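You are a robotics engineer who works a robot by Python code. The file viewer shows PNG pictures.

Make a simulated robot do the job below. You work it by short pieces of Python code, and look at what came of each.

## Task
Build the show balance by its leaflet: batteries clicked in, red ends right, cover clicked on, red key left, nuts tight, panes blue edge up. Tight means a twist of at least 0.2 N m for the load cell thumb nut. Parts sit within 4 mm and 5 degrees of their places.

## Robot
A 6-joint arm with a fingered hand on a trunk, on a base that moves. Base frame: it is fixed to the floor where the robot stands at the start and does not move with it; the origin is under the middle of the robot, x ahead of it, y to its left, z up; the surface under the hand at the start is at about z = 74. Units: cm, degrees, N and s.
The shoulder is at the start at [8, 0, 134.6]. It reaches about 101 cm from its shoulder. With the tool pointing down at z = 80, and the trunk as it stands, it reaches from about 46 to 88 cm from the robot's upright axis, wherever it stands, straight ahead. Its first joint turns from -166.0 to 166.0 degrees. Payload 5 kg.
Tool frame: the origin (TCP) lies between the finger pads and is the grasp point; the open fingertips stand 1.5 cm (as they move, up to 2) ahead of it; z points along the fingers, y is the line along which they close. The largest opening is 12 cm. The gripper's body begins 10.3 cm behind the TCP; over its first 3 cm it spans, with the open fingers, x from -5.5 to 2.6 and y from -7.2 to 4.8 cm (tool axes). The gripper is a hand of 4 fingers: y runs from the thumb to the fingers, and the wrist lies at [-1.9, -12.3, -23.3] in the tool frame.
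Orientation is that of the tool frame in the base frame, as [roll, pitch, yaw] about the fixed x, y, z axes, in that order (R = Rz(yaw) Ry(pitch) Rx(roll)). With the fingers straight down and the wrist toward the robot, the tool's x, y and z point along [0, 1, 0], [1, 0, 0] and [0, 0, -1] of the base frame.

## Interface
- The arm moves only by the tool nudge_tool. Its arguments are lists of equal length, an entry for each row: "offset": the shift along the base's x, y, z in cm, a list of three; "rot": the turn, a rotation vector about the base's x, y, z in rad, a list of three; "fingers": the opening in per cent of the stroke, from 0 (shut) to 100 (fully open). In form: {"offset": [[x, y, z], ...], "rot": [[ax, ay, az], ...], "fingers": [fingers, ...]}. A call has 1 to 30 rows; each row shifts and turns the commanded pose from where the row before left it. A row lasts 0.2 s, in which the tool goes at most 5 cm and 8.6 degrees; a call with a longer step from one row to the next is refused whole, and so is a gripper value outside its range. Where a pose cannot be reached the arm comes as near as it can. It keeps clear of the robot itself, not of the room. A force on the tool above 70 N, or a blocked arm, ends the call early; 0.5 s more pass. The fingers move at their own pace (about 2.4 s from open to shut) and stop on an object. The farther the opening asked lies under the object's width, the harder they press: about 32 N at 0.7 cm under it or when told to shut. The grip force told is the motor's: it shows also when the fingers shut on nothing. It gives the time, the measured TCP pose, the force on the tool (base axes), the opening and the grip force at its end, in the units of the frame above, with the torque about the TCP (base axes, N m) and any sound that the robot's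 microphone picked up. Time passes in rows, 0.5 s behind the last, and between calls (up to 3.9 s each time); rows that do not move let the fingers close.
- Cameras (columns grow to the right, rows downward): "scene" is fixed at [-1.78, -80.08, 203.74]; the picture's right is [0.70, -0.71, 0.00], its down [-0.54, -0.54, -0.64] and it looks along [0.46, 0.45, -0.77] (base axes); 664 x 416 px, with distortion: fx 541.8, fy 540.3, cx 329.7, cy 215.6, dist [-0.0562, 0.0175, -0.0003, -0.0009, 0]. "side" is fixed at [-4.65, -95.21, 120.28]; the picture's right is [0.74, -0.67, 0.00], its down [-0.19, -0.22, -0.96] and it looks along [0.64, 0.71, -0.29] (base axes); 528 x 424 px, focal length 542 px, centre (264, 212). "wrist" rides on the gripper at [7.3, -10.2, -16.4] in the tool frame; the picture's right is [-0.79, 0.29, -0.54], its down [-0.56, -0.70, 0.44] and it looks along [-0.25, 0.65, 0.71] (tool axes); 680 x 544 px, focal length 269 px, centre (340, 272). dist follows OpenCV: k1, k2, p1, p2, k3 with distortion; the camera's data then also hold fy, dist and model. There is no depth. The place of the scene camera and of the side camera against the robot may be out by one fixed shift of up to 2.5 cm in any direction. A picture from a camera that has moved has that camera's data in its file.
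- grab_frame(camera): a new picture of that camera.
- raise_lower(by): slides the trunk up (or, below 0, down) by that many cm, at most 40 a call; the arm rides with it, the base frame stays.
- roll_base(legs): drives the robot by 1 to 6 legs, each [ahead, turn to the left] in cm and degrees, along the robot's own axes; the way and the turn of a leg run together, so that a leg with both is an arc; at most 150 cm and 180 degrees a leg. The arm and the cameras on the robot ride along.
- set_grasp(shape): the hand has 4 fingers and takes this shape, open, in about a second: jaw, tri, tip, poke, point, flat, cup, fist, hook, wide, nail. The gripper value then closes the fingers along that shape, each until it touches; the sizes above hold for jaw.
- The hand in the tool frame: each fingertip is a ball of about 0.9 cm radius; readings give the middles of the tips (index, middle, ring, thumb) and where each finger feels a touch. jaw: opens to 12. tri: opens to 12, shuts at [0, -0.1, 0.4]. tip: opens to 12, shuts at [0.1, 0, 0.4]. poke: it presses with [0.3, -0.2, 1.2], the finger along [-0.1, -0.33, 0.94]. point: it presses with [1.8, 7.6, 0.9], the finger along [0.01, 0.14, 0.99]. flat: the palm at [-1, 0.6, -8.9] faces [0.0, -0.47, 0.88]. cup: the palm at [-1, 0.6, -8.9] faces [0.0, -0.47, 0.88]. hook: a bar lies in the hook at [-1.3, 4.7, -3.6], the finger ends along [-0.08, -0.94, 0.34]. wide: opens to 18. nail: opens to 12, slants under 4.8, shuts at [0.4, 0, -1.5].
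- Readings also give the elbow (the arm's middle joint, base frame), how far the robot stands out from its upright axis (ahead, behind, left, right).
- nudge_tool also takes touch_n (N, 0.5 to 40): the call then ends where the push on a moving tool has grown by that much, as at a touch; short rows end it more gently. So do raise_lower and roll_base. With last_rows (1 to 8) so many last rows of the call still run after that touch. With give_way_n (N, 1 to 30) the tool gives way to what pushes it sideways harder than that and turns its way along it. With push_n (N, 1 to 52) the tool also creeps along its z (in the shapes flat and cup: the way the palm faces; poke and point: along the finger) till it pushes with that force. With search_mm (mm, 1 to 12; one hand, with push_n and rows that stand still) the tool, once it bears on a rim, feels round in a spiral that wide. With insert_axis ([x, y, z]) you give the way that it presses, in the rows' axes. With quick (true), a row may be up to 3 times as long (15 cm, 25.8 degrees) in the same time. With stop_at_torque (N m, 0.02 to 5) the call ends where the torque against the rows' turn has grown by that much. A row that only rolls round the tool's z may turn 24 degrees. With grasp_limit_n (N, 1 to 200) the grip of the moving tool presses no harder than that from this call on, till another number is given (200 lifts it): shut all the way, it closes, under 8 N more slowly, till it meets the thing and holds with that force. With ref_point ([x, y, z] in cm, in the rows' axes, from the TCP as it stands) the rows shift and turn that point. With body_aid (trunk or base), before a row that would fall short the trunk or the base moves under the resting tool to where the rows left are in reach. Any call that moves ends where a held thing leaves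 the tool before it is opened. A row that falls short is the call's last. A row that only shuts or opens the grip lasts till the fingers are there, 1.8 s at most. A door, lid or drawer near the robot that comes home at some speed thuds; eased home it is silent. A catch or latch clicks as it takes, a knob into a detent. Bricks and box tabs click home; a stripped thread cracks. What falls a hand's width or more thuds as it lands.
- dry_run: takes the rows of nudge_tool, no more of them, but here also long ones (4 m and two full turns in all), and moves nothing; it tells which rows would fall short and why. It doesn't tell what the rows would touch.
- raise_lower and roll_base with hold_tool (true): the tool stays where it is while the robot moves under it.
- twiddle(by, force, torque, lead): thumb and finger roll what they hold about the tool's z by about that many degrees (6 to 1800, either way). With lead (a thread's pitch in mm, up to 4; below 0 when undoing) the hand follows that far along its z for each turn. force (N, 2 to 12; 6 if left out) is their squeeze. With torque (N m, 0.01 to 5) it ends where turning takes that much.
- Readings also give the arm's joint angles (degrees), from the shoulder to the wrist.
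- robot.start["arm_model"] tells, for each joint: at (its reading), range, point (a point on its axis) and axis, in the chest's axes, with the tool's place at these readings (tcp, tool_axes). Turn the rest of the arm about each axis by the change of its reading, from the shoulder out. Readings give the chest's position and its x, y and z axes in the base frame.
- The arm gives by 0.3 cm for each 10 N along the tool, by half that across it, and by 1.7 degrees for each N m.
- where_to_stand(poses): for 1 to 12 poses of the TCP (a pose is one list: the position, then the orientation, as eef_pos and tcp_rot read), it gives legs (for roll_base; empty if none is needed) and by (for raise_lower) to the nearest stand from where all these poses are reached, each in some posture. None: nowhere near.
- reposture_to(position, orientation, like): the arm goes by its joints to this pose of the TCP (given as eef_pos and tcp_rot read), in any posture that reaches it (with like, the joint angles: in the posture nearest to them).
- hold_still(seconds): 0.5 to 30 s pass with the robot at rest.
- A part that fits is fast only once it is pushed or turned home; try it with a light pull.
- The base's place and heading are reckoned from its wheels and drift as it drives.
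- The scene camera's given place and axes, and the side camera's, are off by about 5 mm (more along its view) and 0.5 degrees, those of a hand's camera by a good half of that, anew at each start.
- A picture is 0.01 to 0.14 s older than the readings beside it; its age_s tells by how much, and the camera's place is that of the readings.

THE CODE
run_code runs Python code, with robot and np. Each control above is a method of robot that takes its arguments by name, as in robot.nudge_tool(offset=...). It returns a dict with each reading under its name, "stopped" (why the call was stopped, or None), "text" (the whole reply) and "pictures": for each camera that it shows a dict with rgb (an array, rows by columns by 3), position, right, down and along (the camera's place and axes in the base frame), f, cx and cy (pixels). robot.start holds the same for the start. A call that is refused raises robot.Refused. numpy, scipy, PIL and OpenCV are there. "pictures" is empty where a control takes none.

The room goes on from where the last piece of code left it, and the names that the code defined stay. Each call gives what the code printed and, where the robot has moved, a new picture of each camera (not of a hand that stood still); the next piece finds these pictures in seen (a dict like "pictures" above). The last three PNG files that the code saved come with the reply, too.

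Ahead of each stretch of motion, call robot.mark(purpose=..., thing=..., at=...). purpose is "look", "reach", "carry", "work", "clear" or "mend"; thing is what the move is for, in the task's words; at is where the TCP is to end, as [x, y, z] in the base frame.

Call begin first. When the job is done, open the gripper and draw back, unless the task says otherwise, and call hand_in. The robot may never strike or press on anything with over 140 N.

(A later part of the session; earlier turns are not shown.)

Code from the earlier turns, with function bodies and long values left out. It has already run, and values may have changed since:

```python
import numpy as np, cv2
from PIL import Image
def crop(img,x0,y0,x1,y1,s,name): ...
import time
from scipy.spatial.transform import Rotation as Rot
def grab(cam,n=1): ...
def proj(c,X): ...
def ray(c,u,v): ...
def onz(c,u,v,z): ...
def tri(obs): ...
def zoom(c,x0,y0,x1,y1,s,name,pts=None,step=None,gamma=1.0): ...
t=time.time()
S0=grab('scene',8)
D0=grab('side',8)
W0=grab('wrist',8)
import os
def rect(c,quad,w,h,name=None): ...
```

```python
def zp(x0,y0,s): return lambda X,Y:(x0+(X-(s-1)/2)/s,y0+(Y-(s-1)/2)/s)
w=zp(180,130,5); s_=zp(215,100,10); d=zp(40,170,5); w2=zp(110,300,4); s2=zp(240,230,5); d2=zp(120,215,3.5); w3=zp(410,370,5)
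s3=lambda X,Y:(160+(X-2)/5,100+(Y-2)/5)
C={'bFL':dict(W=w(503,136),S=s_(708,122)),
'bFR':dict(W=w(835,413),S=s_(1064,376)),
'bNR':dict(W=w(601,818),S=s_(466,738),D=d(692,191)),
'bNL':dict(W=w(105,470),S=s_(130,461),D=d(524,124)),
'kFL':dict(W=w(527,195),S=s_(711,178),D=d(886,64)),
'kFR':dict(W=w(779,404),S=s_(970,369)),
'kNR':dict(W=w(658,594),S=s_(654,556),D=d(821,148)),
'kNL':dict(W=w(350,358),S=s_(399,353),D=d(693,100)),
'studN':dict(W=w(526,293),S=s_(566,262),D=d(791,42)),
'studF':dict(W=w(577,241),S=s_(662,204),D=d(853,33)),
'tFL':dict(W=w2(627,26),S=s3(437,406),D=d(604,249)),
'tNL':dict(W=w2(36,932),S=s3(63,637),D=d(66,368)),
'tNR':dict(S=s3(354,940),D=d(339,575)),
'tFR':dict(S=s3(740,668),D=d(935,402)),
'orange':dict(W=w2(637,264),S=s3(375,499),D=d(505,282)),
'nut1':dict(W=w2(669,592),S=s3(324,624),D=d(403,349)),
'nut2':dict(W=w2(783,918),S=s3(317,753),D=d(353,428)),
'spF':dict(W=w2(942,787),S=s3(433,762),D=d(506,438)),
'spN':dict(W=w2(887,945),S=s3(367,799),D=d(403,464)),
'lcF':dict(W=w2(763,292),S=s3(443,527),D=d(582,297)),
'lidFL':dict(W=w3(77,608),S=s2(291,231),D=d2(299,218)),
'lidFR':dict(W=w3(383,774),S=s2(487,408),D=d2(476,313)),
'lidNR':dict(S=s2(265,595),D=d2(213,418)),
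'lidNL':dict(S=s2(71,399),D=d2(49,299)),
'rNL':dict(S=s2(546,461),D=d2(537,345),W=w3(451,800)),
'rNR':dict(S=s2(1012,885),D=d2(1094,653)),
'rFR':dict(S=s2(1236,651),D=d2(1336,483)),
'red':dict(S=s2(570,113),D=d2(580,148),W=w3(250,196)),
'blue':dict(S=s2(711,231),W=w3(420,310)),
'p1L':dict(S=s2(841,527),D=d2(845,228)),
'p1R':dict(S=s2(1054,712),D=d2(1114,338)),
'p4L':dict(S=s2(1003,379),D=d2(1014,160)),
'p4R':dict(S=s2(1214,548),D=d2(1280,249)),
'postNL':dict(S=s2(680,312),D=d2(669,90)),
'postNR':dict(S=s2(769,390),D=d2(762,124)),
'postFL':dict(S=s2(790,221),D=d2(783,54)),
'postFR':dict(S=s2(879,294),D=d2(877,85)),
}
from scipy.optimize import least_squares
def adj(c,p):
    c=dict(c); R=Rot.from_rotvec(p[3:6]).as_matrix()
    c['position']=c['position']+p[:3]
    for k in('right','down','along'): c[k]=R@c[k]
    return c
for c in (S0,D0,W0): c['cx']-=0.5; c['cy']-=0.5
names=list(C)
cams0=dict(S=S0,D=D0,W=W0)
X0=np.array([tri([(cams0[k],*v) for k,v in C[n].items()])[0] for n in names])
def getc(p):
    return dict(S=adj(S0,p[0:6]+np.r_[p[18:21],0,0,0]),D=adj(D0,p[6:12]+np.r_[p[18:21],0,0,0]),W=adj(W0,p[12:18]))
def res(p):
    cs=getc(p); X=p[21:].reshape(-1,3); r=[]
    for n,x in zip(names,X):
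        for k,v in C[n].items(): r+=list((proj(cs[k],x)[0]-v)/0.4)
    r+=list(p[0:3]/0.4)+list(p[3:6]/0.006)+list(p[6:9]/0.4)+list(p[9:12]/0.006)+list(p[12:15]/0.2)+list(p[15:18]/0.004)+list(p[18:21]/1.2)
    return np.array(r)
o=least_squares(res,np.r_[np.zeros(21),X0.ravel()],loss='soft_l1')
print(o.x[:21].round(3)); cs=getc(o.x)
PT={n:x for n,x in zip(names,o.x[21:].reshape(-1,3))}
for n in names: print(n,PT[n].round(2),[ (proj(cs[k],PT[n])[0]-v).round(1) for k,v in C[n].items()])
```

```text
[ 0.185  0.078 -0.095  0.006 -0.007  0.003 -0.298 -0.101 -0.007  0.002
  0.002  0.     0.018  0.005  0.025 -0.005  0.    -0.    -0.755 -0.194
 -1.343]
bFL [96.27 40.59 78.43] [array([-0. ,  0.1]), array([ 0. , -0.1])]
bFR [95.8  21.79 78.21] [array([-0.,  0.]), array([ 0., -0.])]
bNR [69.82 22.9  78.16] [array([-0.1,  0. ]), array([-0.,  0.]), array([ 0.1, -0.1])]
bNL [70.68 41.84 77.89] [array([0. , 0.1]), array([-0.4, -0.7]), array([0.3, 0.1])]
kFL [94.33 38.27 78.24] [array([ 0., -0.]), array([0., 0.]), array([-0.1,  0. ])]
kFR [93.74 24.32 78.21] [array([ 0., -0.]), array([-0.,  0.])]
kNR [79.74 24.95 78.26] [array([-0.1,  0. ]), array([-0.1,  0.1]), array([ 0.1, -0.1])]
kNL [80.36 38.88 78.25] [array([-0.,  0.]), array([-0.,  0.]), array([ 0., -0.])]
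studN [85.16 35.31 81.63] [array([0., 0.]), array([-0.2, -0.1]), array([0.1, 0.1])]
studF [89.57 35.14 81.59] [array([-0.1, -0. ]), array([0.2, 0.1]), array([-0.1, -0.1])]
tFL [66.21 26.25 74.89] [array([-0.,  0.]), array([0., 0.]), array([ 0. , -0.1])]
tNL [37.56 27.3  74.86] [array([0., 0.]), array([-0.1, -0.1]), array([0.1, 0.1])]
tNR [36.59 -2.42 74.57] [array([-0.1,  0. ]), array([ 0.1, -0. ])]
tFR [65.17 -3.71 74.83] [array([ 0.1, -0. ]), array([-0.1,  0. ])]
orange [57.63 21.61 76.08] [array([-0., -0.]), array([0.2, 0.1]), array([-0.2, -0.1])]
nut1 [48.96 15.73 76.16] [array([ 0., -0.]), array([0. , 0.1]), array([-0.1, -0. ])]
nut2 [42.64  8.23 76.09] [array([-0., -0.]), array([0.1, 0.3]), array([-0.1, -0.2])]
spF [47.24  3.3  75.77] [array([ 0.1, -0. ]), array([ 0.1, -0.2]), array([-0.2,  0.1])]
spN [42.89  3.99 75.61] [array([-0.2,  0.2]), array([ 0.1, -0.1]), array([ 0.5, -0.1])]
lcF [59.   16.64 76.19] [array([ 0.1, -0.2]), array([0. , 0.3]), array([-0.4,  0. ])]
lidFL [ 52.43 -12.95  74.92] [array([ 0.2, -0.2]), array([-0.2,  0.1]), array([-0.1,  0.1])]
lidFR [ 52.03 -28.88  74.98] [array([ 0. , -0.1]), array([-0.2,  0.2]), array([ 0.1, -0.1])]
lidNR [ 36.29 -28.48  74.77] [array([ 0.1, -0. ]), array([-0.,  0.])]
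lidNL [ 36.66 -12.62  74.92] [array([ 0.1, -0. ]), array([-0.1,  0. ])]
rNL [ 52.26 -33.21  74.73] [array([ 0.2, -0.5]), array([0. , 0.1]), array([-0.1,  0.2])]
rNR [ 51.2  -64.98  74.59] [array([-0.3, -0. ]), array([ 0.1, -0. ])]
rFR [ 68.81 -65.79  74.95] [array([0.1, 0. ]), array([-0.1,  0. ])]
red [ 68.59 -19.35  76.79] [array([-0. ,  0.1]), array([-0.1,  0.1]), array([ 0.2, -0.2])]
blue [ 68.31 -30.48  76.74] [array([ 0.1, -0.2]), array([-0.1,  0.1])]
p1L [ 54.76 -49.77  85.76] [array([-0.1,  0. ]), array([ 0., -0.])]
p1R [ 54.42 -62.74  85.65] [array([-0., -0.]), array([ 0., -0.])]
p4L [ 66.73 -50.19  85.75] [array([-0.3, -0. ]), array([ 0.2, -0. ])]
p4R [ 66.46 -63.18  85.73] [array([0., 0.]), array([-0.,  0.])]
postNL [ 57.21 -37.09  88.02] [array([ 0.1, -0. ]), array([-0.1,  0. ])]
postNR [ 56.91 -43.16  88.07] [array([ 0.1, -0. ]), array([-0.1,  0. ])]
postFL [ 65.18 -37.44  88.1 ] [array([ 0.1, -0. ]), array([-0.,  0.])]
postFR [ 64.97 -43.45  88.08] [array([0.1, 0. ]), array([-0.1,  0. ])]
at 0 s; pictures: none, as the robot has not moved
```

```python
S1,D1=cs['S'],cs['D']
AM=robot.start['arm_model']
q0=np.array(AM['at']); JP=np.array(AM['point']); JA=np.array(AM['axis']); JR=np.array(AM['range'])
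T0=np.array(AM['tcp']); R0=np.array(AM['tool_axes']).T
idx=[0,1,3,4,5,6]
def rodr(a,t):
    a=a/np.linalg.norm(a);K=np.array([[0,-a[2],a[1]],[a[2],0,-a[0]],[-a[1],a[0],0]]);return np.eye(3)+np.sin(t)*K+(1-np.cos(t))*K@K
def fk(q,full=False):
    R=np.eye(3);t=np.zeros(3);ps=[];ax=[]
    for i in idx:
        ps.append(R@JP[i]+t);ax.append(R@JA[i])
        Ri=rodr(JA[i],np.radians(q[i]-q0[i])); t=t+R@(JP[i]-Ri@JP[i]); R=R@Ri
    if full: return R@T0+t,R@R0,np.array(ps),np.array(ax)
    return R@T0+t,R@R0
def Rt(yaw,tx=0,ty=0):
    # yaw 0: fingers down, wrist toward -x ; tx,ty: lean about base x,y (deg)
    return Rot.from_rotvec(np.radians([tx,ty,0])).as_matrix()@Rot.from_euler('z',yaw,degrees=True).as_matrix()@np.array([[0,1,0],[1,0,0],[0,0,-1.]]).T
def ik(p,R,q,it=60):
    q=np.array(q,float)
    for k in range(it):
        t,Rr,ps,ax=fk(q,True)
        e=np.r_[p-t,30*Rot.from_matrix(R@Rr.T).as_rotvec()]
        if np.linalg.norm(e)<0.02: return q,0.
        J=np.vstack([np.cross(ax,t-ps).T,30*ax.T])
        dq=np.degrees(np.linalg.solve(J.T@J+1.0*np.eye(6),J.T@e))
        m=np.abs(dq).max()
        if m>15: dq*=15/m
        q[idx]+=dq; q=np.clip(q,JR[:,0],JR[:,1])
    return q,np.linalg.norm(e)
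def tochest(p,R,st):
    x,y,h,z=st; Rz=Rot.from_euler('z',h,degrees=True).as_matrix()
    return Rz.T@(np.array(p)-[x,y,z]),Rz.T@R
print(np.linalg.norm(JP[3]-JP[1]),np.linalg.norm(JP[5]-JP[3]))
for uv in [(172,198),(260,323),(327,415)]: print('edge',onz(S1,*uv,74.2).round(1))
print('tablecorner',onz(S1,300,102,74.2).round(1))
for uv in [(339,107.5),(304.5,191.5)]: print(uv)
print('leaflet',tri([(S1,339,107.5),(D1,271.8,120.3)]),tri([(S1,449.5,181.7),(D1,406.5,140)]),tri([(S1,304.5,191.5),(D1,228.3,227.5)]))
bats=[(w2(400,658),s3(200,600),d(253,338)),(w2(290,862),s3(137,638),d(160,358)),(w2(647,778),s3(280,680),d(328,383))]
for a,b,c in bats: print(tri([(cs['W'],*a),(S1,*b),(D1,*c)]))
print(tri([(S1,*s3(218,722)),(D1,*d(232,408))]))
print('pan',tri([(S1,*s3(545,668)),(D1,*d(672,368))]))
print('pin',tri([(S1,*s3(480,545)),(D1,*d(618,274))]))
print('lcN',tri([(S1,*s3(414,582)),(D1,*d(535,327))]))
print('knob',tri([(S1,*s2(278,383)),(D1,*d2(259,272))]))
zoom(S0,0,0,664,416,2,'a.png')
zoom(W0,205,200,325,290,10,'b.png',gamma=0.7)
zoom(D0,140,165,230,225,13,'c.png',gamma=0.7)
```

```text
40.897096473955216 34.20955129784663
edge [44.6 38.  74.2]
edge [ 35.3 -16.6  74.2]
edge [ 30.5 -46.8  74.2]
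tablecorner [107.5  45.1  74.2]
(339, 107.5)
(304.5, 191.5)
leaflet (array([ 91.04837205,   9.03933135, 100.75284378]), [array([-0.3,  0. ]), array([ 0.4, -0. ])]) (array([ 89.48711924, -32.9779838 , 100.80226319]), [array([ 0.1, -0. ]), array([-0.1, -0. ])]) (array([76.54212885,  9.90425226, 74.30655203]), [array([-0.2,  0. ]), array([ 0.3, -0. ])])
(array([44.81974086, 22.71887912, 75.9261025 ]), [array([-0.3, -0.2]), array([0.1, 0.3]), array([ 0. , -0.3])])
(array([40.27051741, 22.84262818, 76.02051976]), [array([-0.1, -0.8]), array([0.1, 0.4]), array([-0.2, -0.4])])
(array([44.44684747, 14.16883651, 76.07630343]), [array([-0.3, -0.1]), array([0.1, 0.2]), array([ 0. , -0.2])])
(array([40.0021594 , 14.42628458, 75.89219943]), [array([-0.,  0.]), array([ 0.1, -0. ])])
pan (array([55.80869345,  3.25552368, 76.90839271]), [array([-0.2,  0. ]), array([ 0.3, -0. ])])
pin (array([58.58418905, 12.19008906, 78.56288826]), [array([-0., -0.]), array([ 0., -0.])])
lcN (array([55.11281318, 14.52392924, 76.07933458]), [array([ 0.4, -0.1]), array([-0.5,  0.1])])
knob (array([ 44.49662901, -20.61852338,  76.77455606]), [array([-0.2,  0.1]), array([ 0.3, -0. ])])
at 0 s; pictures: a.png, b.png, c.png
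```

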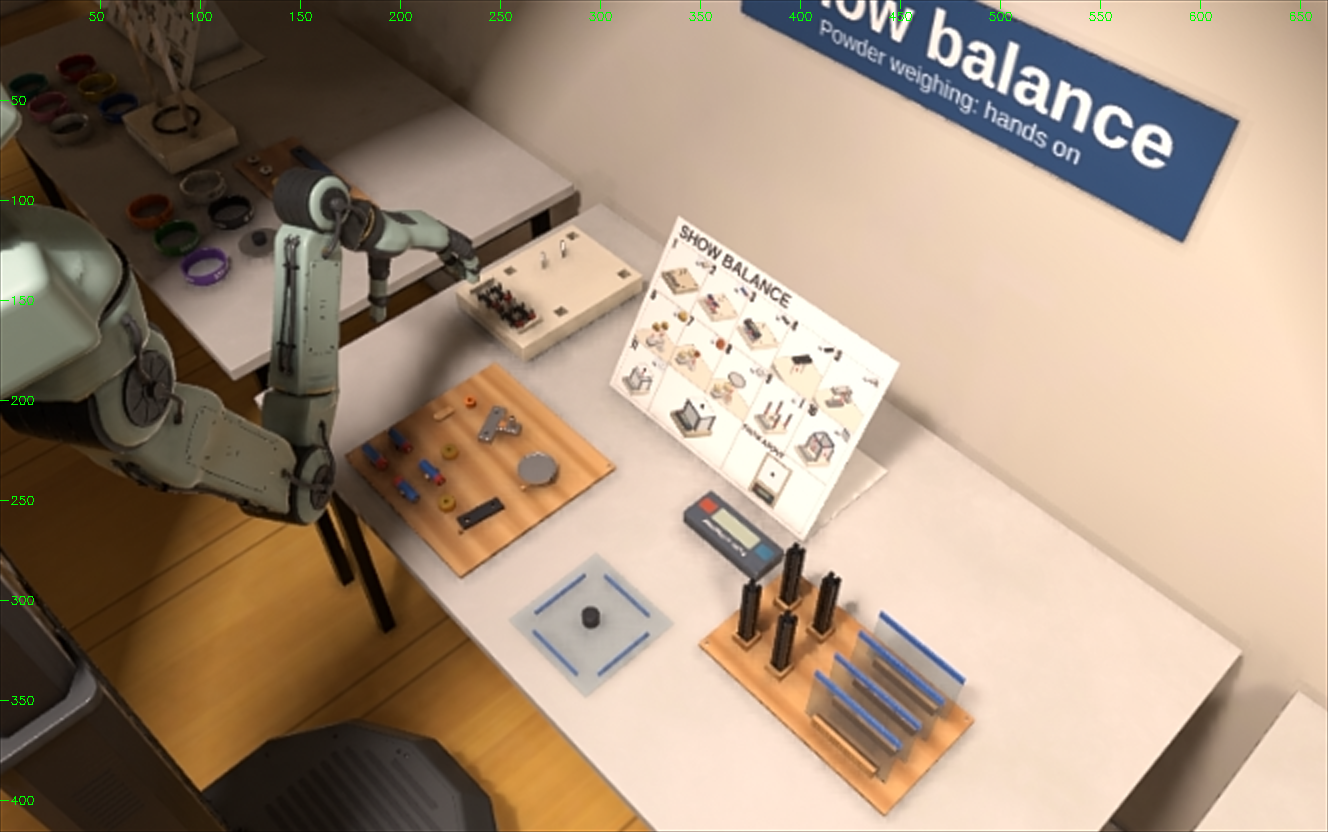

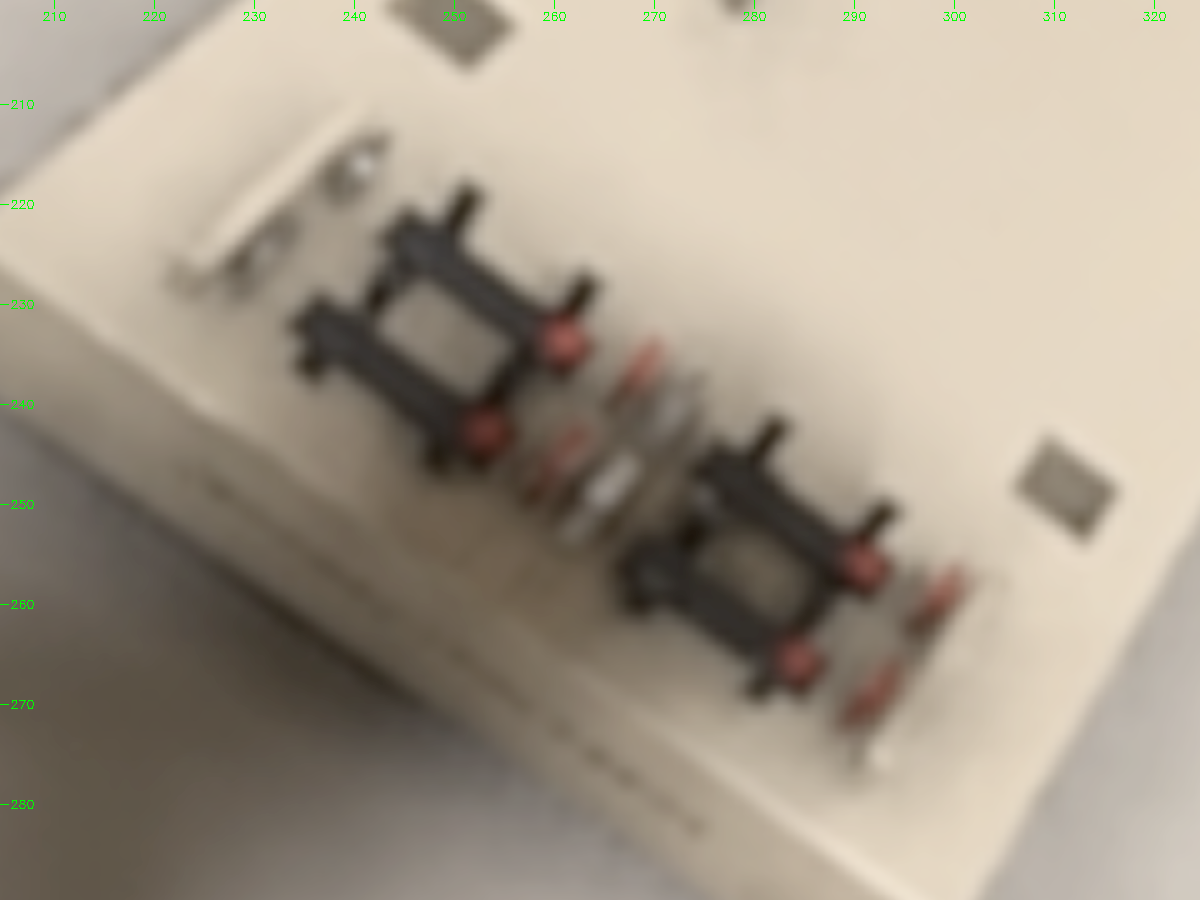

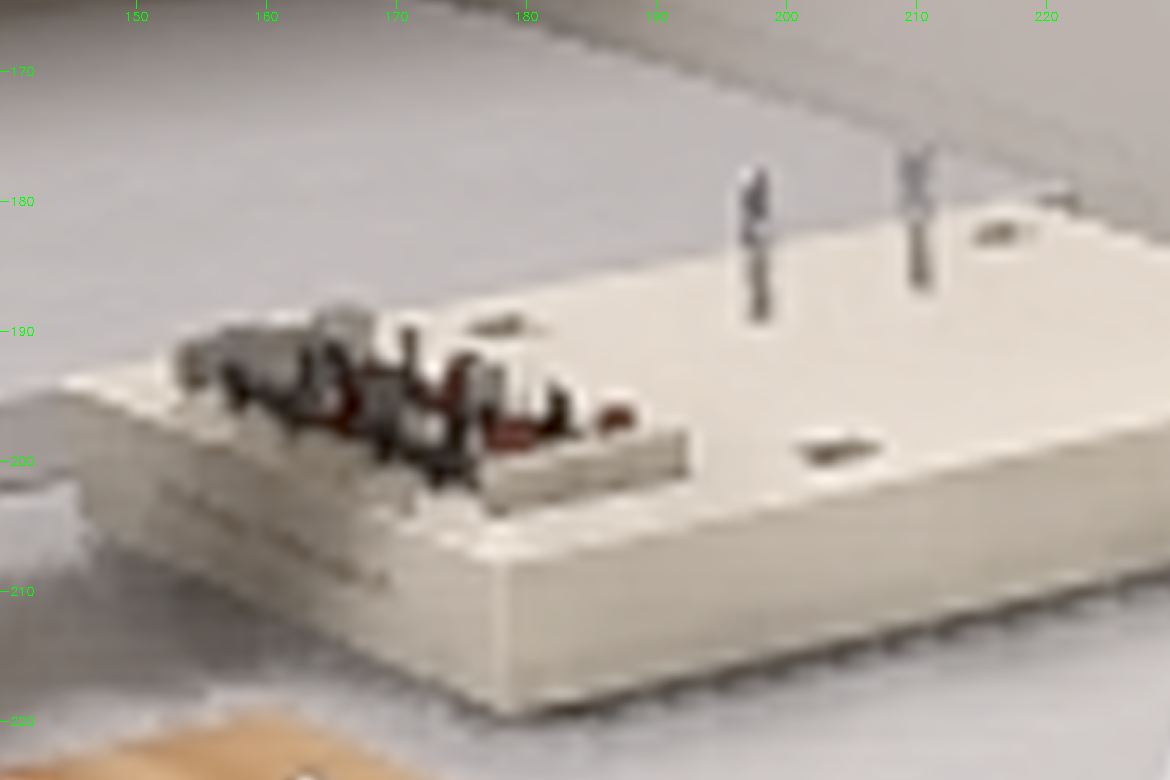

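```python
WR=np.array([-1.9,-12.3,-23.3])
print((R0.T@(JP[5]-T0)).round(2), (R0.T@JA[6]).round(3))
WRt=R0.T@(JP[5]-T0); A6=R0.T@JA[6]
L1=np.linalg.norm(JP[3]-JP[1]);L2=np.linalg.norm(JP[5]-JP[3])
def quick(p,R,st):
    # returns (dist shoulder-wrist, wrist bend deg, elbow z, elbow pos)
    x,y,h,z=st
    sh=np.array([x+8*np.cos(np.radians(h)),y+8*np.sin(np.radians(h)),z])
    wv=np.array(p)+R@WRt-sh; dd=np.linalg.norm(wv)
    if dd>L1+L2 or dd<10: return dd,999,0,None
    r=np.hypot(*wv[:2]); e=np.r_[wv[:2]/r,0]
    a=np.arctan2(wv[2],r)-np.arccos((L1**2+dd**2-L2**2)/(2*L1*dd))
    el=L1*(np.cos(a)*e+np.sin(a)*np.array([0,0,1]))
    f=(wv-el)/L2
    return dd,np.degrees(np.arccos(f@(R@A6))),el[2]+z,el+sh
print(quick([54.64,23.96,99.95],Rt(0),(0,0,0,134.6)))
poses={'b1':((44.8,22.7,77),-2),'b2':((40.3,22.8,77),-2),'b3':((44.4,14.2,77),-2),'b4':((40,14.4,77),178),'b4n':((40,14.4,77),-2),'b4_90':((40,14.4,77),88),
'bpl':((74,35,80),-2),'bpl180':((74,29,80),178),'cov':((68.4,-24.9,76),-2),'sp90':((45,3.6,77),81),'sp0':((45,3.6,77),-9),'sppl90':((87.4,35.2,80),88),'nutF':((89.6,35.1,82),0),'nutF90':((89.6,35.1,82),90),
'post':((65,-43.5,86),-2),'postFL':((94.3,38.3,90),-2),'postFLhi':((94.3,38.3,93),-2),'pane4':((66.6,-56.7,85),-2),'pane4hi':((66.6,-56.7,90),-2),'paneFhi':((94,31.3,101),-2),'paneLhi':((87.3,38.6,101),88),'paneLlo':((87.3,38.6,89),88),'lid':((44.4,-20.7,77),-2),'lidpl':((87,31.6,94),-2)}
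for st in [(0,0,0),(15,0,0),(22,0,0),(22,8,0)]:
    print('stand',st)
    for n,(p,y) in poses.items():
        ok=[z for z in np.arange(100,156.2,2) if (lambda a:a[0]<74.3 and a[0]>25 and a[1]<112 and a[2]>84)(quick(p,Rt(y),(*st,z)))]
        print('  ',n,(ok[0],ok[-1],len(ok)) if ok else None,end=';')
    print()
```

```text
[ -1.95 -12.29 -23.3 ] [-0.     0.602  0.799]
(np.float64(42.345253851690536), np.float64(104.74063412425215), np.float64(97.8298116182531), array([23.07425838,  9.65880327, 97.82981162]))
stand (0, 0, 0)
   b1 (np.float64(126.0), np.float64(156.0), 16);   b2 (np.float64(126.0), np.float64(156.0), 16);   b3 (np.float64(126.0), np.float64(156.0), 16);   b4 (np.float64(148.0), np.float64(156.0), 5);   b4n (np.float64(126.0), np.float64(156.0), 16);   b4_90 (np.float64(126.0), np.float64(156.0), 16);   bpl (np.float64(106.0), np.float64(142.0), 19);   bpl180 None;   cov (np.float64(118.0), np.float64(148.0), 16);   sp90 (np.float64(128.0), np.float64(156.0), 15);   sp0 (np.float64(126.0), np.float64(156.0), 16);   sppl90 None;   nutF None;   nutF90 None;   post (np.float64(100.0), np.float64(148.0), 25);   postFL None;   postFLhi None;   pane4 None;   pane4hi None;   paneFhi None;   paneLhi None;   paneLlo None;   lid (np.float64(126.0), np.float64(156.0), 16);   lidpl (np.float64(106.0), np.float64(130.0), 13);
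stand (15, 0, 0)
   b1 (np.float64(126.0), np.float64(156.0), 16);   b2 (np.float64(126.0), np.float64(156.0), 16);   b3 (np.float64(124.0), np.float64(156.0), 17);   b4 (np.float64(148.0), np.float64(156.0), 5);   b4n (np.float64(122.0), np.float64(156.0), 18);   b4_90 (np.float64(124.0), np.float64(156.0), 17);   bpl (np.float64(118.0), np.float64(156.0), 20);   bpl180 None;   cov (np.float64(124.0), np.float64(156.0), 17);   sp90 (np.float64(130.0), np.float64(156.0), 14);   sp0 (np.float64(124.0), np.float64(156.0), 17);   sppl90 (np.float64(100.0), np.float64(128.0), 15);   nutF (np.float64(102.0), np.float64(142.0), 21);   nutF90 (np.float64(100.0), np.float64(122.0), 12);   post (np.float64(112.0), np.float64(156.0), 23);   postFL (np.float64(100.0), np.float64(138.0), 20);   postFLhi (np.float64(100.0), np.float64(142.0), 22);   pane4 (np.float64(100.0), np.float64(142.0), 22);   pane4hi (np.float64(100.0), np.float64(146.0), 24);   paneFhi (np.float64(100.0), np.float64(156.0), 29);   paneLhi (np.float64(102.0), np.float64(146.0), 23);   paneLlo (np.float64(100.0), np.float64(134.0), 18);   lid (np.float64(126.0), np.float64(156.0), 16);   lidpl (np.float64(100.0), np.float64(156.0), 29);
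stand (22, 0, 0)
   b1 (np.float64(124.0), np.float64(156.0), 17);   b2 (np.float64(128.0), np.float64(156.0), 15);   b3 (np.float64(122.0), np.float64(156.0), 18);   b4 (np.float64(146.0), np.float64(156.0), 6);   b4n (np.float64(126.0), np.float64(156.0), 16);   b4_90 (np.float64(124.0), np.float64(156.0), 17);   bpl (np.float64(122.0), np.float64(156.0), 18);   bpl180 (np.float64(138.0), np.float64(140.0), 2);   cov (np.float64(126.0), np.float64(156.0), 16);   sp90 (np.float64(132.0), np.float64(156.0), 13);   sp0 (np.float64(126.0), np.float64(156.0), 16);   sppl90 (np.float64(106.0), np.float64(142.0), 19);   nutF (np.float64(112.0), np.float64(152.0), 21);   nutF90 (np.float64(100.0), np.float64(140.0), 21);   post (np.float64(116.0), np.float64(156.0), 21);   postFL (np.float64(100.0), np.float64(150.0), 26);   postFLhi (np.float64(100.0), np.float64(154.0), 28);   pane4 (np.float64(100.0), np.float64(146.0), 24);   pane4hi (np.float64(104.0), np.float64(152.0), 25);   paneFhi (np.float64(104.0), np.float64(156.0), 27);   paneLhi (np.float64(110.0), np.float64(156.0), 24);   paneLlo (np.float64(100.0), np.float64(148.0), 25);   lid (np.float64(126.0), np.float64(156.0), 16);   lidpl (np.float64(112.0), np.float64(156.0), 23);
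stand (22, 8, 0)
   b1 (np.float64(122.0), np.float64(156.0), 18);   b2 (np.float64(126.0), np.float64(156.0), 16);   b3 (np.float64(126.0), np.float64(156.0), 16);   b4 (np.float64(148.0), np.float64(156.0), 5);   b4n (np.float64(126.0), np.float64(156.0), 16);   b4_90 (np.float64(132.0), np.float64(156.0), 13);   bpl (np.float64(124.0), np.float64(156.0), 17);   bpl180 (np.float64(142.0), np.float64(146.0), 3);   cov (np.float64(124.0), np.float64(156.0), 17);   sp90 (np.float64(140.0), np.float64(156.0), 9);   sp0 (np.float64(126.0), np.float64(156.0), 16);   sppl90 (np.float64(110.0), np.float64(146.0), 19);   nutF (np.float64(116.0), np.float64(156.0), 21);   nutF90 (np.float64(104.0), np.float64(144.0), 21);   post (np.float64(110.0), np.float64(156.0), 24);   postFL (np.float64(100.0), np.float64(156.0), 29);   postFLhi (np.float64(100.0), np.float64(156.0), 29);   pane4 (np.float64(100.0), np.float64(130.0), 16);   pane4hi (np.float64(100.0), np.float64(136.0), 19);   paneFhi (np.float64(112.0), np.float64(156.0), 23);   paneLhi (np.float64(122.0), np.float64(156.0), 18);   paneLlo (np.float64(110.0), np.float64(152.0), 22);   lid (np.float64(126.0), np.float64(156.0), 16);   lidpl (np.float64(116.0), np.float64(156.0), 21);
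at 0 s; pictures: none, as the robot has not moved
```

```python
def rpy(R): return list(Rot.from_matrix(R).as_euler('xyz',degrees=True).round(2))
def pose(p,y): return [float(a) for a in list(p)+rpy(Rt(y))]
def wts(ns):
    r=robot.where_to_stand(poses=[pose(*poses[n]) for n in ns]); print(ns,r['text'])
poses.update({'nut2':((42.6,8.2,77),0),'nut1':((49,15.7,77),0),'nut2_90':((42.6,8.2,77),90),'nut2_-90':((42.6,8.2,77),-90),'lc':((57,15.6,77),118),'lc0':((57,15.6,77),28),'sppl0':((87.4,35.2,80),-2),'pan':((55.8,3.3,77),0)})
wts(['b1','b2','b3','b4n','bpl','cov'])
wts(['b4','bpl'])
wts(['b4n','bpl180'])
wts(['sp90','sppl90'])
wts(['sp0','sppl0'])
wts(['sp0','sppl0','nut2','nut1','nutF','lc0','pan'])
wts(['post','postFL','pane4','paneFhi','paneLhi','paneLlo','lid','lidpl'])
wts(['post','postFL','pane4','paneFhi','paneLhi','paneLlo','lid','b2','b4n','sp90','sppl90','nut2'])
print(onz(S1,100,400,25),onz(S1,247,415,20),onz(S1,180,360,20),onz(S1,193,315,0),onz(S1,173,290,0))
```

```text
['b1', 'b2', 'b3', 'b4n', 'bpl', 'cov'] legs: [[0.0, -26.6], [16.77, 0.0], [0.0, 26.6]]
by: -10.0
['b4', 'bpl'] legs: [[30.0, 0.0], [0.0, -15.0]]
by: 10.0
['b4n', 'bpl180'] legs: [[30.0, 0.0], [0.0, 15.0]]
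by: 10.0
['sp90', 'sppl90'] legs: [[30.0, 0.0]]
by: 10.0
['sp0', 'sppl0'] legs: [[0.0, 18.4], [23.72, 0.0], [0.0, -18.4]]
by: 0.0
['sp0', 'sppl0', 'nut2', 'nut1', 'nutF', 'lc0', 'pan'] legs: [[0.0, 33.7], [27.04, 0.0], [0.0, -3.7]]
by: 0.0
['post', 'postFL', 'pane4', 'paneFhi', 'paneLhi', 'paneLlo', 'lid', 'lidpl'] legs: [[30.0, 0.0]]
by: 0.0
['post', 'postFL', 'pane4', 'paneFhi', 'paneLhi', 'paneLlo', 'lid', 'b2', 'b4n', 'sp90', 'sppl90', 'nut2'] legs: None
by: None
[-7.74386662 23.31106029 25.        ] [ 25.19441637 -13.56577658  20.        ] [20.78705144 19.12245476 20.        ] [39.3714364  43.28545014  0.        ] [40.5433337  59.85465649  0.        ]
at 0 s; pictures: scene, wrist, side
```

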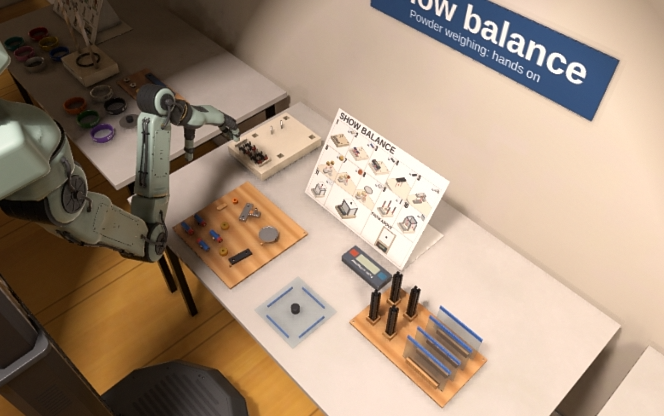

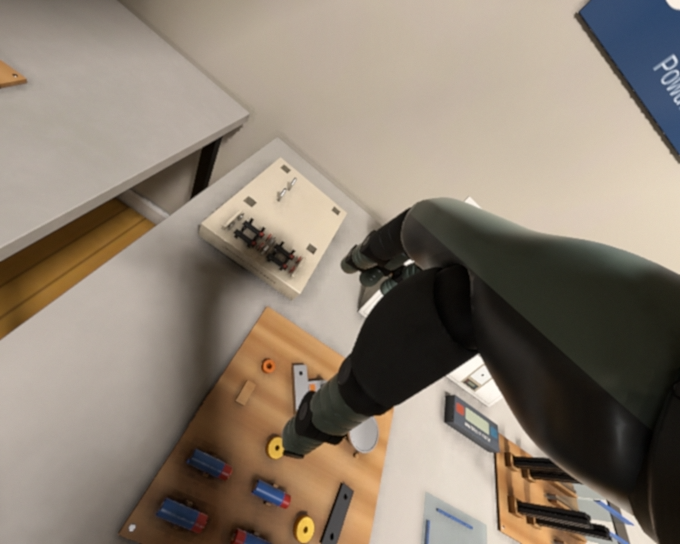

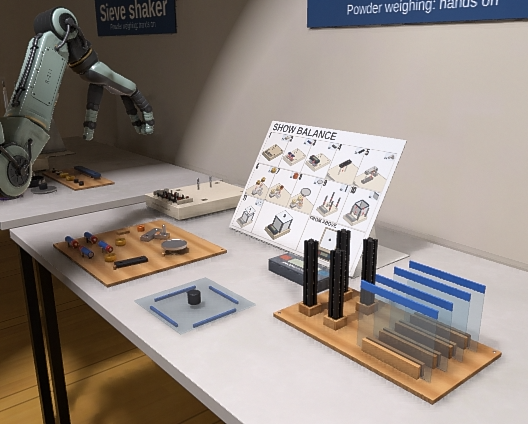

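```python
LAST=robot.start
def cur():
    return np.array(LAST['eef_pos'],float),Rot.from_euler('xyz',LAST['tcp_rot'],degrees=True).as_matrix()
def dry(wps):
    p,R=cur(); off=[];rot=[]
    for pp,RR in wps:
        off.append([float(a) for a in np.array(pp)-p]); rot.append([float(a) for a in Rot.from_matrix(RR@R.T).as_rotvec()]); p=np.array(pp,float);R=RR
    return robot.dry_run(offset=off,rot=rot,fingers=[100]*len(off))
def rel(p,st): return np.array(p,float)-[st[0],st[1],st[2]-134.6]
for st in [(0,0,134.6),(0,0,146),(14,0,134.6),(14,0,146)]:
    for n in ['b2','b4n','nut2','sp0','sp90']:
        p,y=poses[n]
        r=dry([(rel(p,st)+[0,0,6],Rt(y)),(rel(p,st),Rt(y))])
        print(st,n,r['text'].replace('\n',' | '))
```

```text
(0, 0, 134.6) b2 every row is in reach | fingertips at the last pose, as now bent (base frame): [[47.0, 23.3, 76.6], [47.1, 21.1, 76.5], [47.0, 18.9, 77.0], [33.3, 23.0, 76.7]]
(0, 0, 134.6) b4n would fall short: row 1, 2 (row 1: the arm would meet the robot's body; short by 0.8 cm and 0.0 degrees; the last pose is in reach with the trunk moved by -10.0 cm; with body_aid the robot looks for a place from which the rows are in reach) | fingertips at the last pose, as now bent (base frame): [[46.7, 14.9, 76.6], [46.8, 12.7, 76.5], [46.7, 10.5, 77.0], [33.0, 14.6, 76.7]]
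(0, 0, 134.6) nut2 would fall short: row 1, 2 (row 1: the arm would meet the robot's body; short by 1.5 cm and 0.0 degrees; the last pose is in reach with the trunk moved by -10.0 cm; with body_aid the robot looks for a place from which the rows are in reach) | fingertips at the last pose, as now bent (base frame): [[49.3, 8.9, 76.6], [49.4, 6.7, 76.5], [49.4, 4.5, 77.0], [35.6, 8.1, 76.7]]
(0, 0, 134.6) sp0 would fall short: row 2 (row 2: the arm would meet the robot's body; short by 4.1 cm and 0.0 degrees; the last pose is in reach with the trunk moved by -5.0 cm; with body_aid the robot looks for a place from which the rows are in reach) | fingertips at the last pose, as now bent (base frame): [[51.7, 3.3, 76.6], [51.5, 1.1, 76.5], [51.2, -1.1, 77.0], [38.1, 4.6, 76.7]]
(0, 0, 134.6) sp90 every row is in reach | fingertips at the last pose, as now bent (base frame): [[45.2, 10.4, 76.6], [47.4, 10.1, 76.5], [49.5, 9.8, 77.0], [43.8, -3.3, 76.7]]
(0, 0, 146) b2 every row is in reach | fingertips at the last pose, as now bent (base frame): [[47.0, 23.3, 65.2], [47.1, 21.1, 65.1], [47.0, 18.9, 65.6], [33.3, 23.0, 65.3]]
(0, 0, 146) b4n would fall short: row 1, 2 (row 1: the arm would meet the robot's body; short by 4.7 cm and 0.0 degrees; the last pose is in reach with the trunk moved by 10.0 cm; with body_aid the robot looks for a place from which the rows are in reach) | fingertips at the last pose, as now bent (base frame): [[46.7, 14.9, 65.2], [46.8, 12.7, 65.1], [46.7, 10.5, 65.6], [33.0, 14.6, 65.3]]
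(0, 0, 146) nut2 would fall short: row 1, 2 (row 1: the arm would meet the robot's body; short by 6.2 cm and 0.0 degrees; the last pose is in reach with the trunk moved by 10.0 cm; with body_aid the robot looks for a place from which the rows are in reach) | fingertips at the last pose, as now bent (base frame): [[49.3, 8.9, 65.2], [49.4, 6.7, 65.1], [49.4, 4.5, 65.6], [35.6, 8.1, 65.3]]
(0, 0, 146) sp0 would fall short: row 1, 2 (row 1: the arm would meet the robot's body; short by 4.2 cm and 1.0 degrees; the last pose is in reach with the trunk moved by 5.0 cm; with body_aid the robot looks for a place from which the rows are in reach) | fingertips at the last pose, as now bent (base frame): [[51.7, 3.3, 65.2], [51.5, 1.1, 65.1], [51.2, -1.1, 65.6], [38.1, 4.6, 65.3]]
(0, 0, 146) sp90 every row is in reach | fingertips at the last pose, as now bent (base frame): [[45.2, 10.4, 65.2], [47.4, 10.1, 65.1], [49.5, 9.8, 65.6], [43.8, -3.3, 65.3]]
(14, 0, 134.6) b2 every row is in reach | fingertips at the last pose, as now bent (base frame): [[33.0, 23.3, 76.6], [33.1, 21.1, 76.5], [33.0, 18.9, 77.0], [19.3, 23.0, 76.7]]
(14, 0, 134.6) b4n would fall short: row 1, 2 (row 1: the arm would meet the robot's body; short by 9.3 cm and 0.0 degrees; another posture of the arm reaches the last pose; with body_aid the robot looks for a place from which the rows are in reach) | fingertips at the last pose, as now bent (base frame): [[32.7, 14.9, 76.6], [32.8, 12.7, 76.5], [32.7, 10.5, 77.0], [19.0, 14.6, 76.7]]
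(14, 0, 134.6) nut2 would fall short: row 1, 2 (row 1: the arm would meet the robot's body; short by 12.4 cm and 0.0 degrees; no clear posture reaches the last pose from here; it does with the base 10.0 cm ahead and 0.0 to the left; it does with the tool turned by [0.0, -15.0, 0.0] degrees about the base axes; with body_aid the robot looks for a place from which the rows are in reach) | fingertips at the last pose, as now bent (base frame): [[35.3, 8.9, 76.6], [35.4, 6.7, 76.5], [35.4, 4.5, 77.0], [21.6, 8.1, 76.7]]
(14, 0, 134.6) sp0 would fall short: row 1, 2 (row 1: the arm would meet the robot's body; short by 12.6 cm and 3.0 degrees; no clear posture reaches the last pose from here; it does with the base 10.0 cm ahead and 0.0 to the left; it does with the tool turned by [18.0, -24.0, 0.0] degrees about the base axes; with body_aid the robot looks for a place from which the rows are in reach) | fingertips at the last pose, as now bent (base frame): [[37.7, 3.3, 76.6], [37.5, 1.1, 76.5], [37.2, -1.1, 77.0], [24.1, 4.6, 76.7]]
(14, 0, 134.6) sp90 would fall short: row 1, 2 (row 1: joint 5 at its end (1 is at the shoulder); short by 1.7 cm and 4.0 degrees; the last pose is in reach with the trunk moved by 20.0 cm; with body_aid the robot looks for a place from which the rows are in reach) | fingertips at the last pose, as now bent (base frame): [[31.2, 10.4, 76.6], [33.4, 10.1, 76.5], [35.5, 9.8, 77.0], [29.8, -3.3, 76.7]]
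(14, 0, 146) b2 every row is in reach | fingertips at the last pose, as now bent (base frame): [[33.0, 23.3, 65.2], [33.1, 21.1, 65.1], [33.0, 18.9, 65.6], [19.3, 23.0, 65.3]]
(14, 0, 146) b4n would fall short: row 1, 2 (row 1: the arm would meet the robot's body; short by 15.7 cm and 1.0 degrees; another posture of the arm reaches the last pose; with body_aid the robot looks for a place from which the rows are in reach) | fingertips at the last pose, as now bent (base frame): [[32.7, 14.9, 65.2], [32.8, 12.7, 65.1], [32.7, 10.5, 65.6], [19.0, 14.6, 65.3]]
(14, 0, 146) nut2 would fall short: row 1, 2 (row 1: the arm would meet the robot's body; short by 18.2 cm and 0.0 degrees; no clear posture reaches the last pose from here; it does with the base 10.0 cm ahead and 0.0 to the left; it does with the tool turned by [0.0, -15.0, 0.0] degrees about the base axes; with body_aid the robot looks for a place from which the rows are in reach) | fingertips at the last pose, as now bent (base frame): [[35.3, 8.9, 65.2], [35.4, 6.7, 65.1], [35.4, 4.5, 65.6], [21.6, 8.1, 65.3]]
(14, 0, 146) sp0 would fall short: row 1, 2 (row 1: the arm would meet the robot's body; short by 18.4 cm and 4.0 degrees; no clear posture reaches the last pose from here; it does with the base 10.0 cm ahead and 0.0 to the left; it does with the tool turned by [18.0, -24.0, 0.0] degrees about the base axes; with body_aid the robot looks for a place from which the rows are in reach) | fingertips at the last pose, as now bent (base frame): [[37.7, 3.3, 65.2], [37.5, 1.1, 65.1], [37.2, -1.1, 65.6], [24.1, 4.6, 65.3]]
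(14, 0, 146) sp90 would fall short: row 1, 2 (row 1: the arm would meet the robot's body; short by 12.3 cm and 23.0 degrees; the last pose is in reach with the trunk moved by 10.0 cm; with body_aid the robot looks for a place from which the rows are in reach) | fingertips at the last pose, as now bent (base frame): [[31.2, 10.4, 65.2], [33.4, 10.1, 65.1], [35.5, 9.8, 65.6], [29.8, -3.3, 65.3]]
at 0 s; pictures: scene, wrist, side
```

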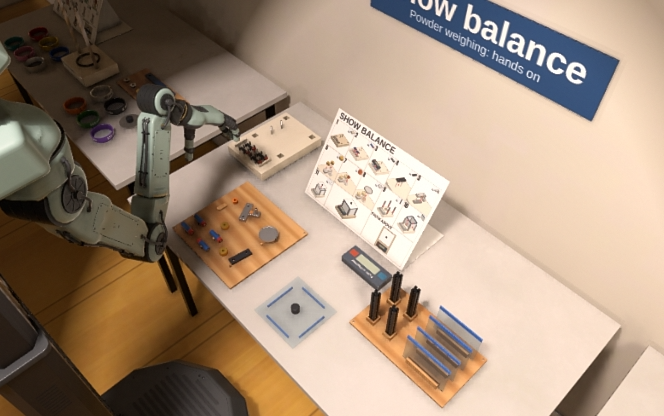

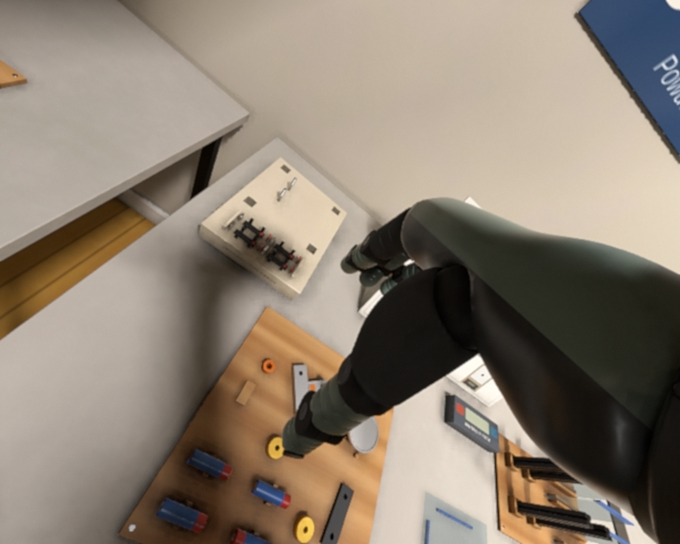

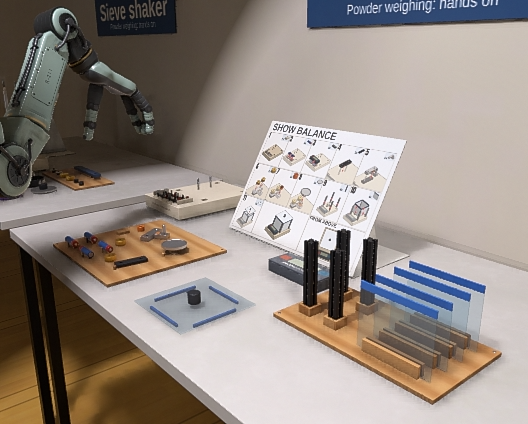

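```python
def rodv(a,t):
    a=a/np.linalg.norm(a);K=np.array([[0,-a[2],a[1]],[a[2],0,-a[0]],[-a[1],a[0],0]]);return np.eye(3)+np.sin(t)*K+(1-np.cos(t))*K@K
_e0=np.array([0.8421,0.5394,0]);_sh=np.array([7.99,-0.01,0.01])
_a1=np.arctan2((JP[3]-_sh)[2],(JP[3]-_sh)@_e0); _a2=np.arctan2((JP[5]-JP[3])[2],(JP[5]-JP[3])@_e0); _af=np.arctan2(JA[4][2],JA[4]@_e0)
def sang(a,b,n): 
    a=a-n*(a@n);b=b-n*(b@n);return np.arctan2(np.cross(a,b)@n,a@b)
def aik(p,R,flip=False):
    wv=p+R@WRt-_sh; dd=np.linalg.norm(wv)
    if dd>L1+L2-1e-3 or dd<12: return None
    r=np.hypot(*wv[:2]); az=np.arctan2(wv[1],wv[0])
    a1=np.arctan2(wv[2],r)-np.arccos((L1**2+dd**2-L2**2)/(2*L1*dd))
    a2=np.arctan2(wv[2]-L1*np.sin(a1),r-L1*np.cos(a1))
    q=q0.copy(); q[0]=-np.degrees(az); q[1]+=np.degrees(a1-_a1); q[3]+=np.degrees((a2-a1)-(_a2-_a1))
    Ra=rodv(JA[0],np.radians(q[0]-q0[0]))@rodv(JA[1],np.radians(q[1]-q0[1]+q[3]-q0[3]))
    a6=Ra.T@R@A6; f=JA[4]/np.linalg.norm(JA[4])
    b=np.degrees(np.arccos(np.clip(a6@f/np.linalg.norm(a6),-1,1)))
    q[5]=b if flip else -b
    a6r=rodv(JA[5],np.radians(q[5]-q0[5]))@JA[6]
    d4=sang(a6r,a6,f); q[4]=(q0[4]+np.degrees(d4)+180)%360-180
    Rb=Ra@rodv(JA[4],d4)@rodv(JA[5],np.radians(q[5]-q0[5]))
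    M=Rb.T@R@R0.T; n=JA[6]/np.linalg.norm(JA[6]); v=np.cross(n,[0,1,0.3])
    q[6]=(q0[6]+np.degrees(sang(v,M@v,n))+180)%360-180
    e=np.array([np.cos(az),np.sin(az),0]); el=_sh+L1*(np.cos(a1)*e+np.sin(a1)*np.array([0,0,1]))
    return q,el,dd
print(aik(T0,R0))
q,_,_=aik(*tochest((60,10,80),Rt(70),(0,0,0,134.6))); print(q,fk(q)[0]+[0,0,134.6],fk(q)[1].round(2))
def margin(p,R,st,verbose=False):
    a=aik(*tochest(p,R,st))
    if a is None: return -20
    q,el,dd=a
    m=[(73.8-dd)*3,112-abs(q[5]),(abs(q[5])-12),145-q[3],160-abs(q[4]),168-abs(q[6]),q[1]+60,(el[0]-3.0)*2,(el[2]+st[3]-85)*2]
    if verbose: print(q.round(0),el.round(1),round(dd,1),np.round(m,0))
    return min(m)
for st,n in [((0,0,0,134.6),'b4n'),((0,0,0,134.6),'nut2'),((0,0,0,134.6),'sp0'),((0,0,0,134.6),'b2'),((14,0,0,134.6),'b2'),((14,0,0,146),'b2'),((14,0,0,134.6),'sp90'),((0,0,0,146),'b2')]:
    p,y=poses[n]; print(st,n); margin(np.array(p)+[0,0,6],Rt(y),st,True); margin(np.array(p),Rt(y),st,True)
W1=cs['W']
for uv in [(261,233.7),(253.3,243),(291,256.3),(284.2,265.8)]: print('red',onz(W1,*uv,78.6).round(2))
for uv in [(251.5,218.5),(263.3,227.7),(282.5,242),(293,250.3)]: print('arm top',onz(W1,*uv,79.7).round(2))
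for uv in [(249,224),(235.5,236.5),(248,246),(268,260.5),(280.5,269)]: print('arm foot',onz(W1,*uv,78.3).round(2))
```

```text
(array([ -32.63537664,   20.3690499 ,    0.        ,  124.14216334,
        -20.30735528, -110.86139548,   19.57685696]), array([ 22.98020473,   9.58968202, -36.80999956]), np.float64(42.247403408687305))
[  2.54494845  17.69601333   0.          89.41006216  35.10655055
 -93.57770035 -66.00118529] [60.00674821 10.00735006 79.99808854] [[-0.94  0.34 -0.  ]
 [ 0.34  0.94 -0.  ]
 [ 0.   -0.   -1.  ]]
(0, 0, 0, 134.6) b4n
[-33. -18.   0. 134. -20. -85.  31.] [  0.8  -4.8 -40. ] 36.8 [111.  27.  73.  11. 140. 137.  42.  -4.  19.]
[-33. -20.   0. 125. -21. -75.  35.] [ -0.6  -5.7 -39.6] 41.6 [ 97.  37.  63.  20. 139. 133.  40.  -7.  20.]
(0, 0, 0, 134.6) nut2
[-16. -18.   0. 134.  -9. -80.  14.] [ -0.7  -2.4 -39.9] 36.6 [112.  32.  68.  11. 151. 154.  42.  -7.  19.]
[-16. -21.   0. 126. -10. -70.  16.] [ -2.2  -2.9 -39.5] 41.4 [ 97.  42.  58.  19. 150. 152.  39. -10.  20.]
(0, 0, 0, 134.6) sp0
[ -8. -16.   0. 133. -10. -81.  16.] [  0.8  -1.1 -40.2] 37.7 [108.  31.  69.  12. 150. 152.  44.  -4.  19.]
[ -8. -18.   0. 124. -11. -71.  18.] [ -0.8  -1.3 -39.9] 42.4 [ 94.  41.  59.  21. 149. 150.  42.  -8.  19.]
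(0, 0, 0, 134.6) b2
[-47.  -9.   0. 127. -27. -91.  42.] [  6.2  -2.  -40.8] 40.7 [ 99.  21.  79.  18. 133. 126.  51.   6.  18.]
[-47. -12.   0. 119. -27. -82.  47.] [  5.   -3.2 -40.6] 45.0 [ 86.  30.  70.  26. 133. 121.  48.   4.  18.]
(14, 0, 0, 134.6) b2
[ -74.  -20.    0.  136.  -37. -103.   64.] [  5.2  -9.8 -39.6] 35.9 [114.   9.  91.   9. 123. 104.  40.   4.  20.]
[-74. -22.   0. 127. -36. -94.  70.] [  4.8 -11.3 -39.2] 40.8 [ 99.  18.  82.  18. 124.  98.  38.   4.  21.]
(14, 0, 0, 146) b2
[-74. -23.   0. 118. -36. -86.  76.] [  4.7 -11.7 -39.1] 45.4 [ 85.  26.  74.  27. 124.  92.  37.   3.  44.]
[-74. -22.   0. 107. -37. -78.  82.] [  4.9 -11.1 -39.2] 50.8 [ 69.  34.  66.  38. 123.  86.  38.   4.  44.]
(14, 0, 0, 134.6) sp90
[  21.  -16.    0.  133.   42. -118.  -82.] [  1.1   2.6 -40.2] 37.5 [109.  -6. 106.  12. 118.  86.  44.  -4.  19.]
[  21.  -18.    0.  124.   39. -110.  -90.] [ -0.5   3.3 -39.9] 42.2 [ 95.   2.  98.  21. 121.  78.  42.  -7.  19.]
(0, 0, 0, 146) b2
[-47. -12.   0. 110. -28. -74.  51.] [  4.6  -3.7 -40.6] 49.3 [ 74.  38.  62.  35. 132. 117.  48.   3.  41.]
[-47. -12.   0. 100. -30. -65.  56.] [  4.8  -3.4 -40.6] 54.2 [ 59.  47.  53.  45. 130. 112.  48.   4.  41.]
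red [75.36 33.83 78.6 ]
red [72.78 33.88 78.6 ]
red [75.02 27.46 78.6 ]
red [72.45 27.6  78.6 ]
arm top [75.99 36.48 79.7 ]
arm top [75.83 34.07 79.7 ]
arm top [75.68 30.1  79.7 ]
arm top [75.5  27.82 79.7 ]
arm foot [75.85 36.39 78.3 ]
arm foot [72.07 36.69 78.3 ]
arm foot [71.88 34.26 78.3 ]
arm foot [71.7  30.32 78.3 ]
arm foot [71.68 27.82 78.3 ]
at 0 s; pictures: none, as the robot has not moved
```

```python
def margin(p,R,st,verbose=False):
    a=aik(*tochest(p,R,st))
    if a is None: return -20
    q,el,dd=a
    m=[(74.3-dd)*3,113-abs(q[5]),(abs(q[5])-10),146-q[3],162-abs(q[4]),170-abs(q[6]),q[1]+60,(el[0]-1.5)*2,(el[2]+st[3]-83)*2]
    if verbose: print(q.round(0),el.round(1),round(dd,1),np.round(m,0))
    return min(m)
RT={}
def Rc(y):
    if y not in RT: RT[y]=Rt(y)
    return RT[y]
def part_margin(alts,st):
    # alts: list of alternatives, each list of (p,yaw,hi)
    best=-99;bi=None
    for i,a in enumerate(alts):
        m=99
        for p,y,hi in a:
            m=min(m,margin(np.array(p),Rc(y),st))
            if m<best: break
            m=min(m,margin(np.array(p)+[0,0,hi],Rc(y),st))
            if m<best: break
        if m>best: best=m;bi=i
    return best,bi
GA={'bat':[[((40.3,22.8,76.5),-2,7),((44.4,14.2,76.5),-2,7),((75.4,35.3,80),-2,5)]],
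'rev':[[((40,14.4,76.5),178,4),((73,29,80),-2,5)]],
'cov':[[((68.4,-24.9,76),-2,7),((74,32,80),-2,5)]]}
GB={'sp':[[((45,3.6,76),81,5)],[((45,3.6,76),-99,5)]],
'sppl':[[((87.4,35.2,80),88,5),((89.6,35.1,82),88,3)]],
'lc':[[((57.5,14.5,76),118,6)]],
'nut2':[[((42.6,8.2,76),y,6)] for y in (0,45,90,-45)],
'nut1':[[((49,15.7,76),y,6)] for y in (0,45,90,-45)],
'pan':[[((55.8,3.3,77),y,6)] for y in (0,45,90,-45)]}
GC={'post':[[((65,-43.5,86),-2,5),((57,-37,86),-2,5),((94.3,38.3,90),-2,5),((79.7,25,90),-2,5)]],
'pane':[[((66.6,-56.7,85),-2,5),((54.6,-56.3,85),-2,5),((94,31.3,89),-2,14),((80,32,89),-2,14)]],
'side':[[((87.3,38.6,89),88,14),((86.7,24.6,89),88,14)]],
'lid':[[((44.4,-20.7,77),y,8),((87,31.6,93),y2,4)] for y,y2 in((-2,-2),(-92,-2),(88,-2),(88,88))]}
def search(G,xs,ys,hs,zs,top=8):
    out=[]
    for x in xs:
        for y in ys:
            if np.hypot(x-39,y-43)<38: continue
            for h in hs:
                for z in zs:
                    m=99;d={}
                    for n,a in G.items():
                        mm,bi=part_margin(a,(x,y,h,z)); m=min(m,mm); d[n]=(round(mm),bi)
                        if m<-6: break
                    if m>=-6: out.append((round(m,1),(x,y,h,z),d))
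    out.sort(key=lambda a:-a[0])
    for a in out[:top]: print(a)
    print()
    return out
t=time.time()
oA=search(GA,range(0,25,6),range(-12,19,6),range(-60,61,30),range(128,157,7))
oB=search(GB,range(0,25,6),range(-12,25,6),range(-60,61,30),range(121,157,7))
oC=search(GC,range(6,31,6),range(-18,13,6),range(-30,31,30),range(121,150,7))
print(time.time()-t)
```

```text
(np.float64(6.2), (24, 6, -30, 156), {'bat': (15, 0), 'rev': (6, 0), 'cov': (18, 0)})
(np.float64(5.8), (24, 0, -30, 156), {'bat': (6, 0), 'rev': (9, 0), 'cov': (13, 0)})
(np.float64(4.0), (24, -6, 0, 156), {'bat': (4, 0), 'rev': (10, 0), 'cov': (11, 0)})
(np.float64(3.4), (18, 6, -30, 156), {'bat': (6, 0), 'rev': (3, 0), 'cov': (11, 0)})
(np.float64(3.1), (24, 0, 0, 156), {'bat': (13, 0), 'rev': (3, 0), 'cov': (17, 0)})
(np.float64(3.1), (24, 6, -60, 156), {'bat': (3, 0), 'rev': (6, 0), 'cov': (6, 0)})
(np.float64(2.5), (24, -12, 0, 149), {'bat': (8, 0), 'rev': (4, 0), 'cov': (3, 0)})
(np.float64(2.1), (24, -6, -30, 149), {'bat': (10, 0), 'rev': (2, 0), 'cov': (5, 0)})


(np.float64(10.0), (30, -6, 0, 149), {'post': (10, 0), 'pane': (16, 0), 'side': (11, 0), 'lid': (12, 0)})
(np.float64(7.5), (24, -6, 0, 142), {'post': (8, 0), 'pane': (12, 0), 'side': (8, 0), 'lid': (13, 0)})
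(np.float64(5.1), (24, 0, 0, 142), {'post': (12, 0), 'pane': (10, 0), 'side': (5, 0), 'lid': (12, 0)})
(np.float64(5.1), (30, 0, -30, 149), {'post': (11, 0), 'pane': (13, 0), 'side': (12, 0), 'lid': (5, 0)})
(np.float64(4.3), (30, 0, -30, 142), {'post': (8, 0), 'pane': (7, 0), 'side': (5, 0), 'lid': (4, 0)})
(np.float64(4.3), (30, 0, 0, 149), {'post': (15, 0), 'pane': (4, 0), 'side': (9, 0), 'lid': (12, 0)})
(np.float64(4.2), (30, -6, -30, 142), {'post': (8, 0), 'pane': (9, 0), 'side': (9, 0), 'lid': (4, 0)})
(np.float64(3.9), (18, 0, 0, 135), {'post': (7, 0), 'pane': (7, 0), 'side': (4, 0), 'lid': (7, 0)})

5.699941635131836
at 0 s; pictures: none, as the robot has not moved
```

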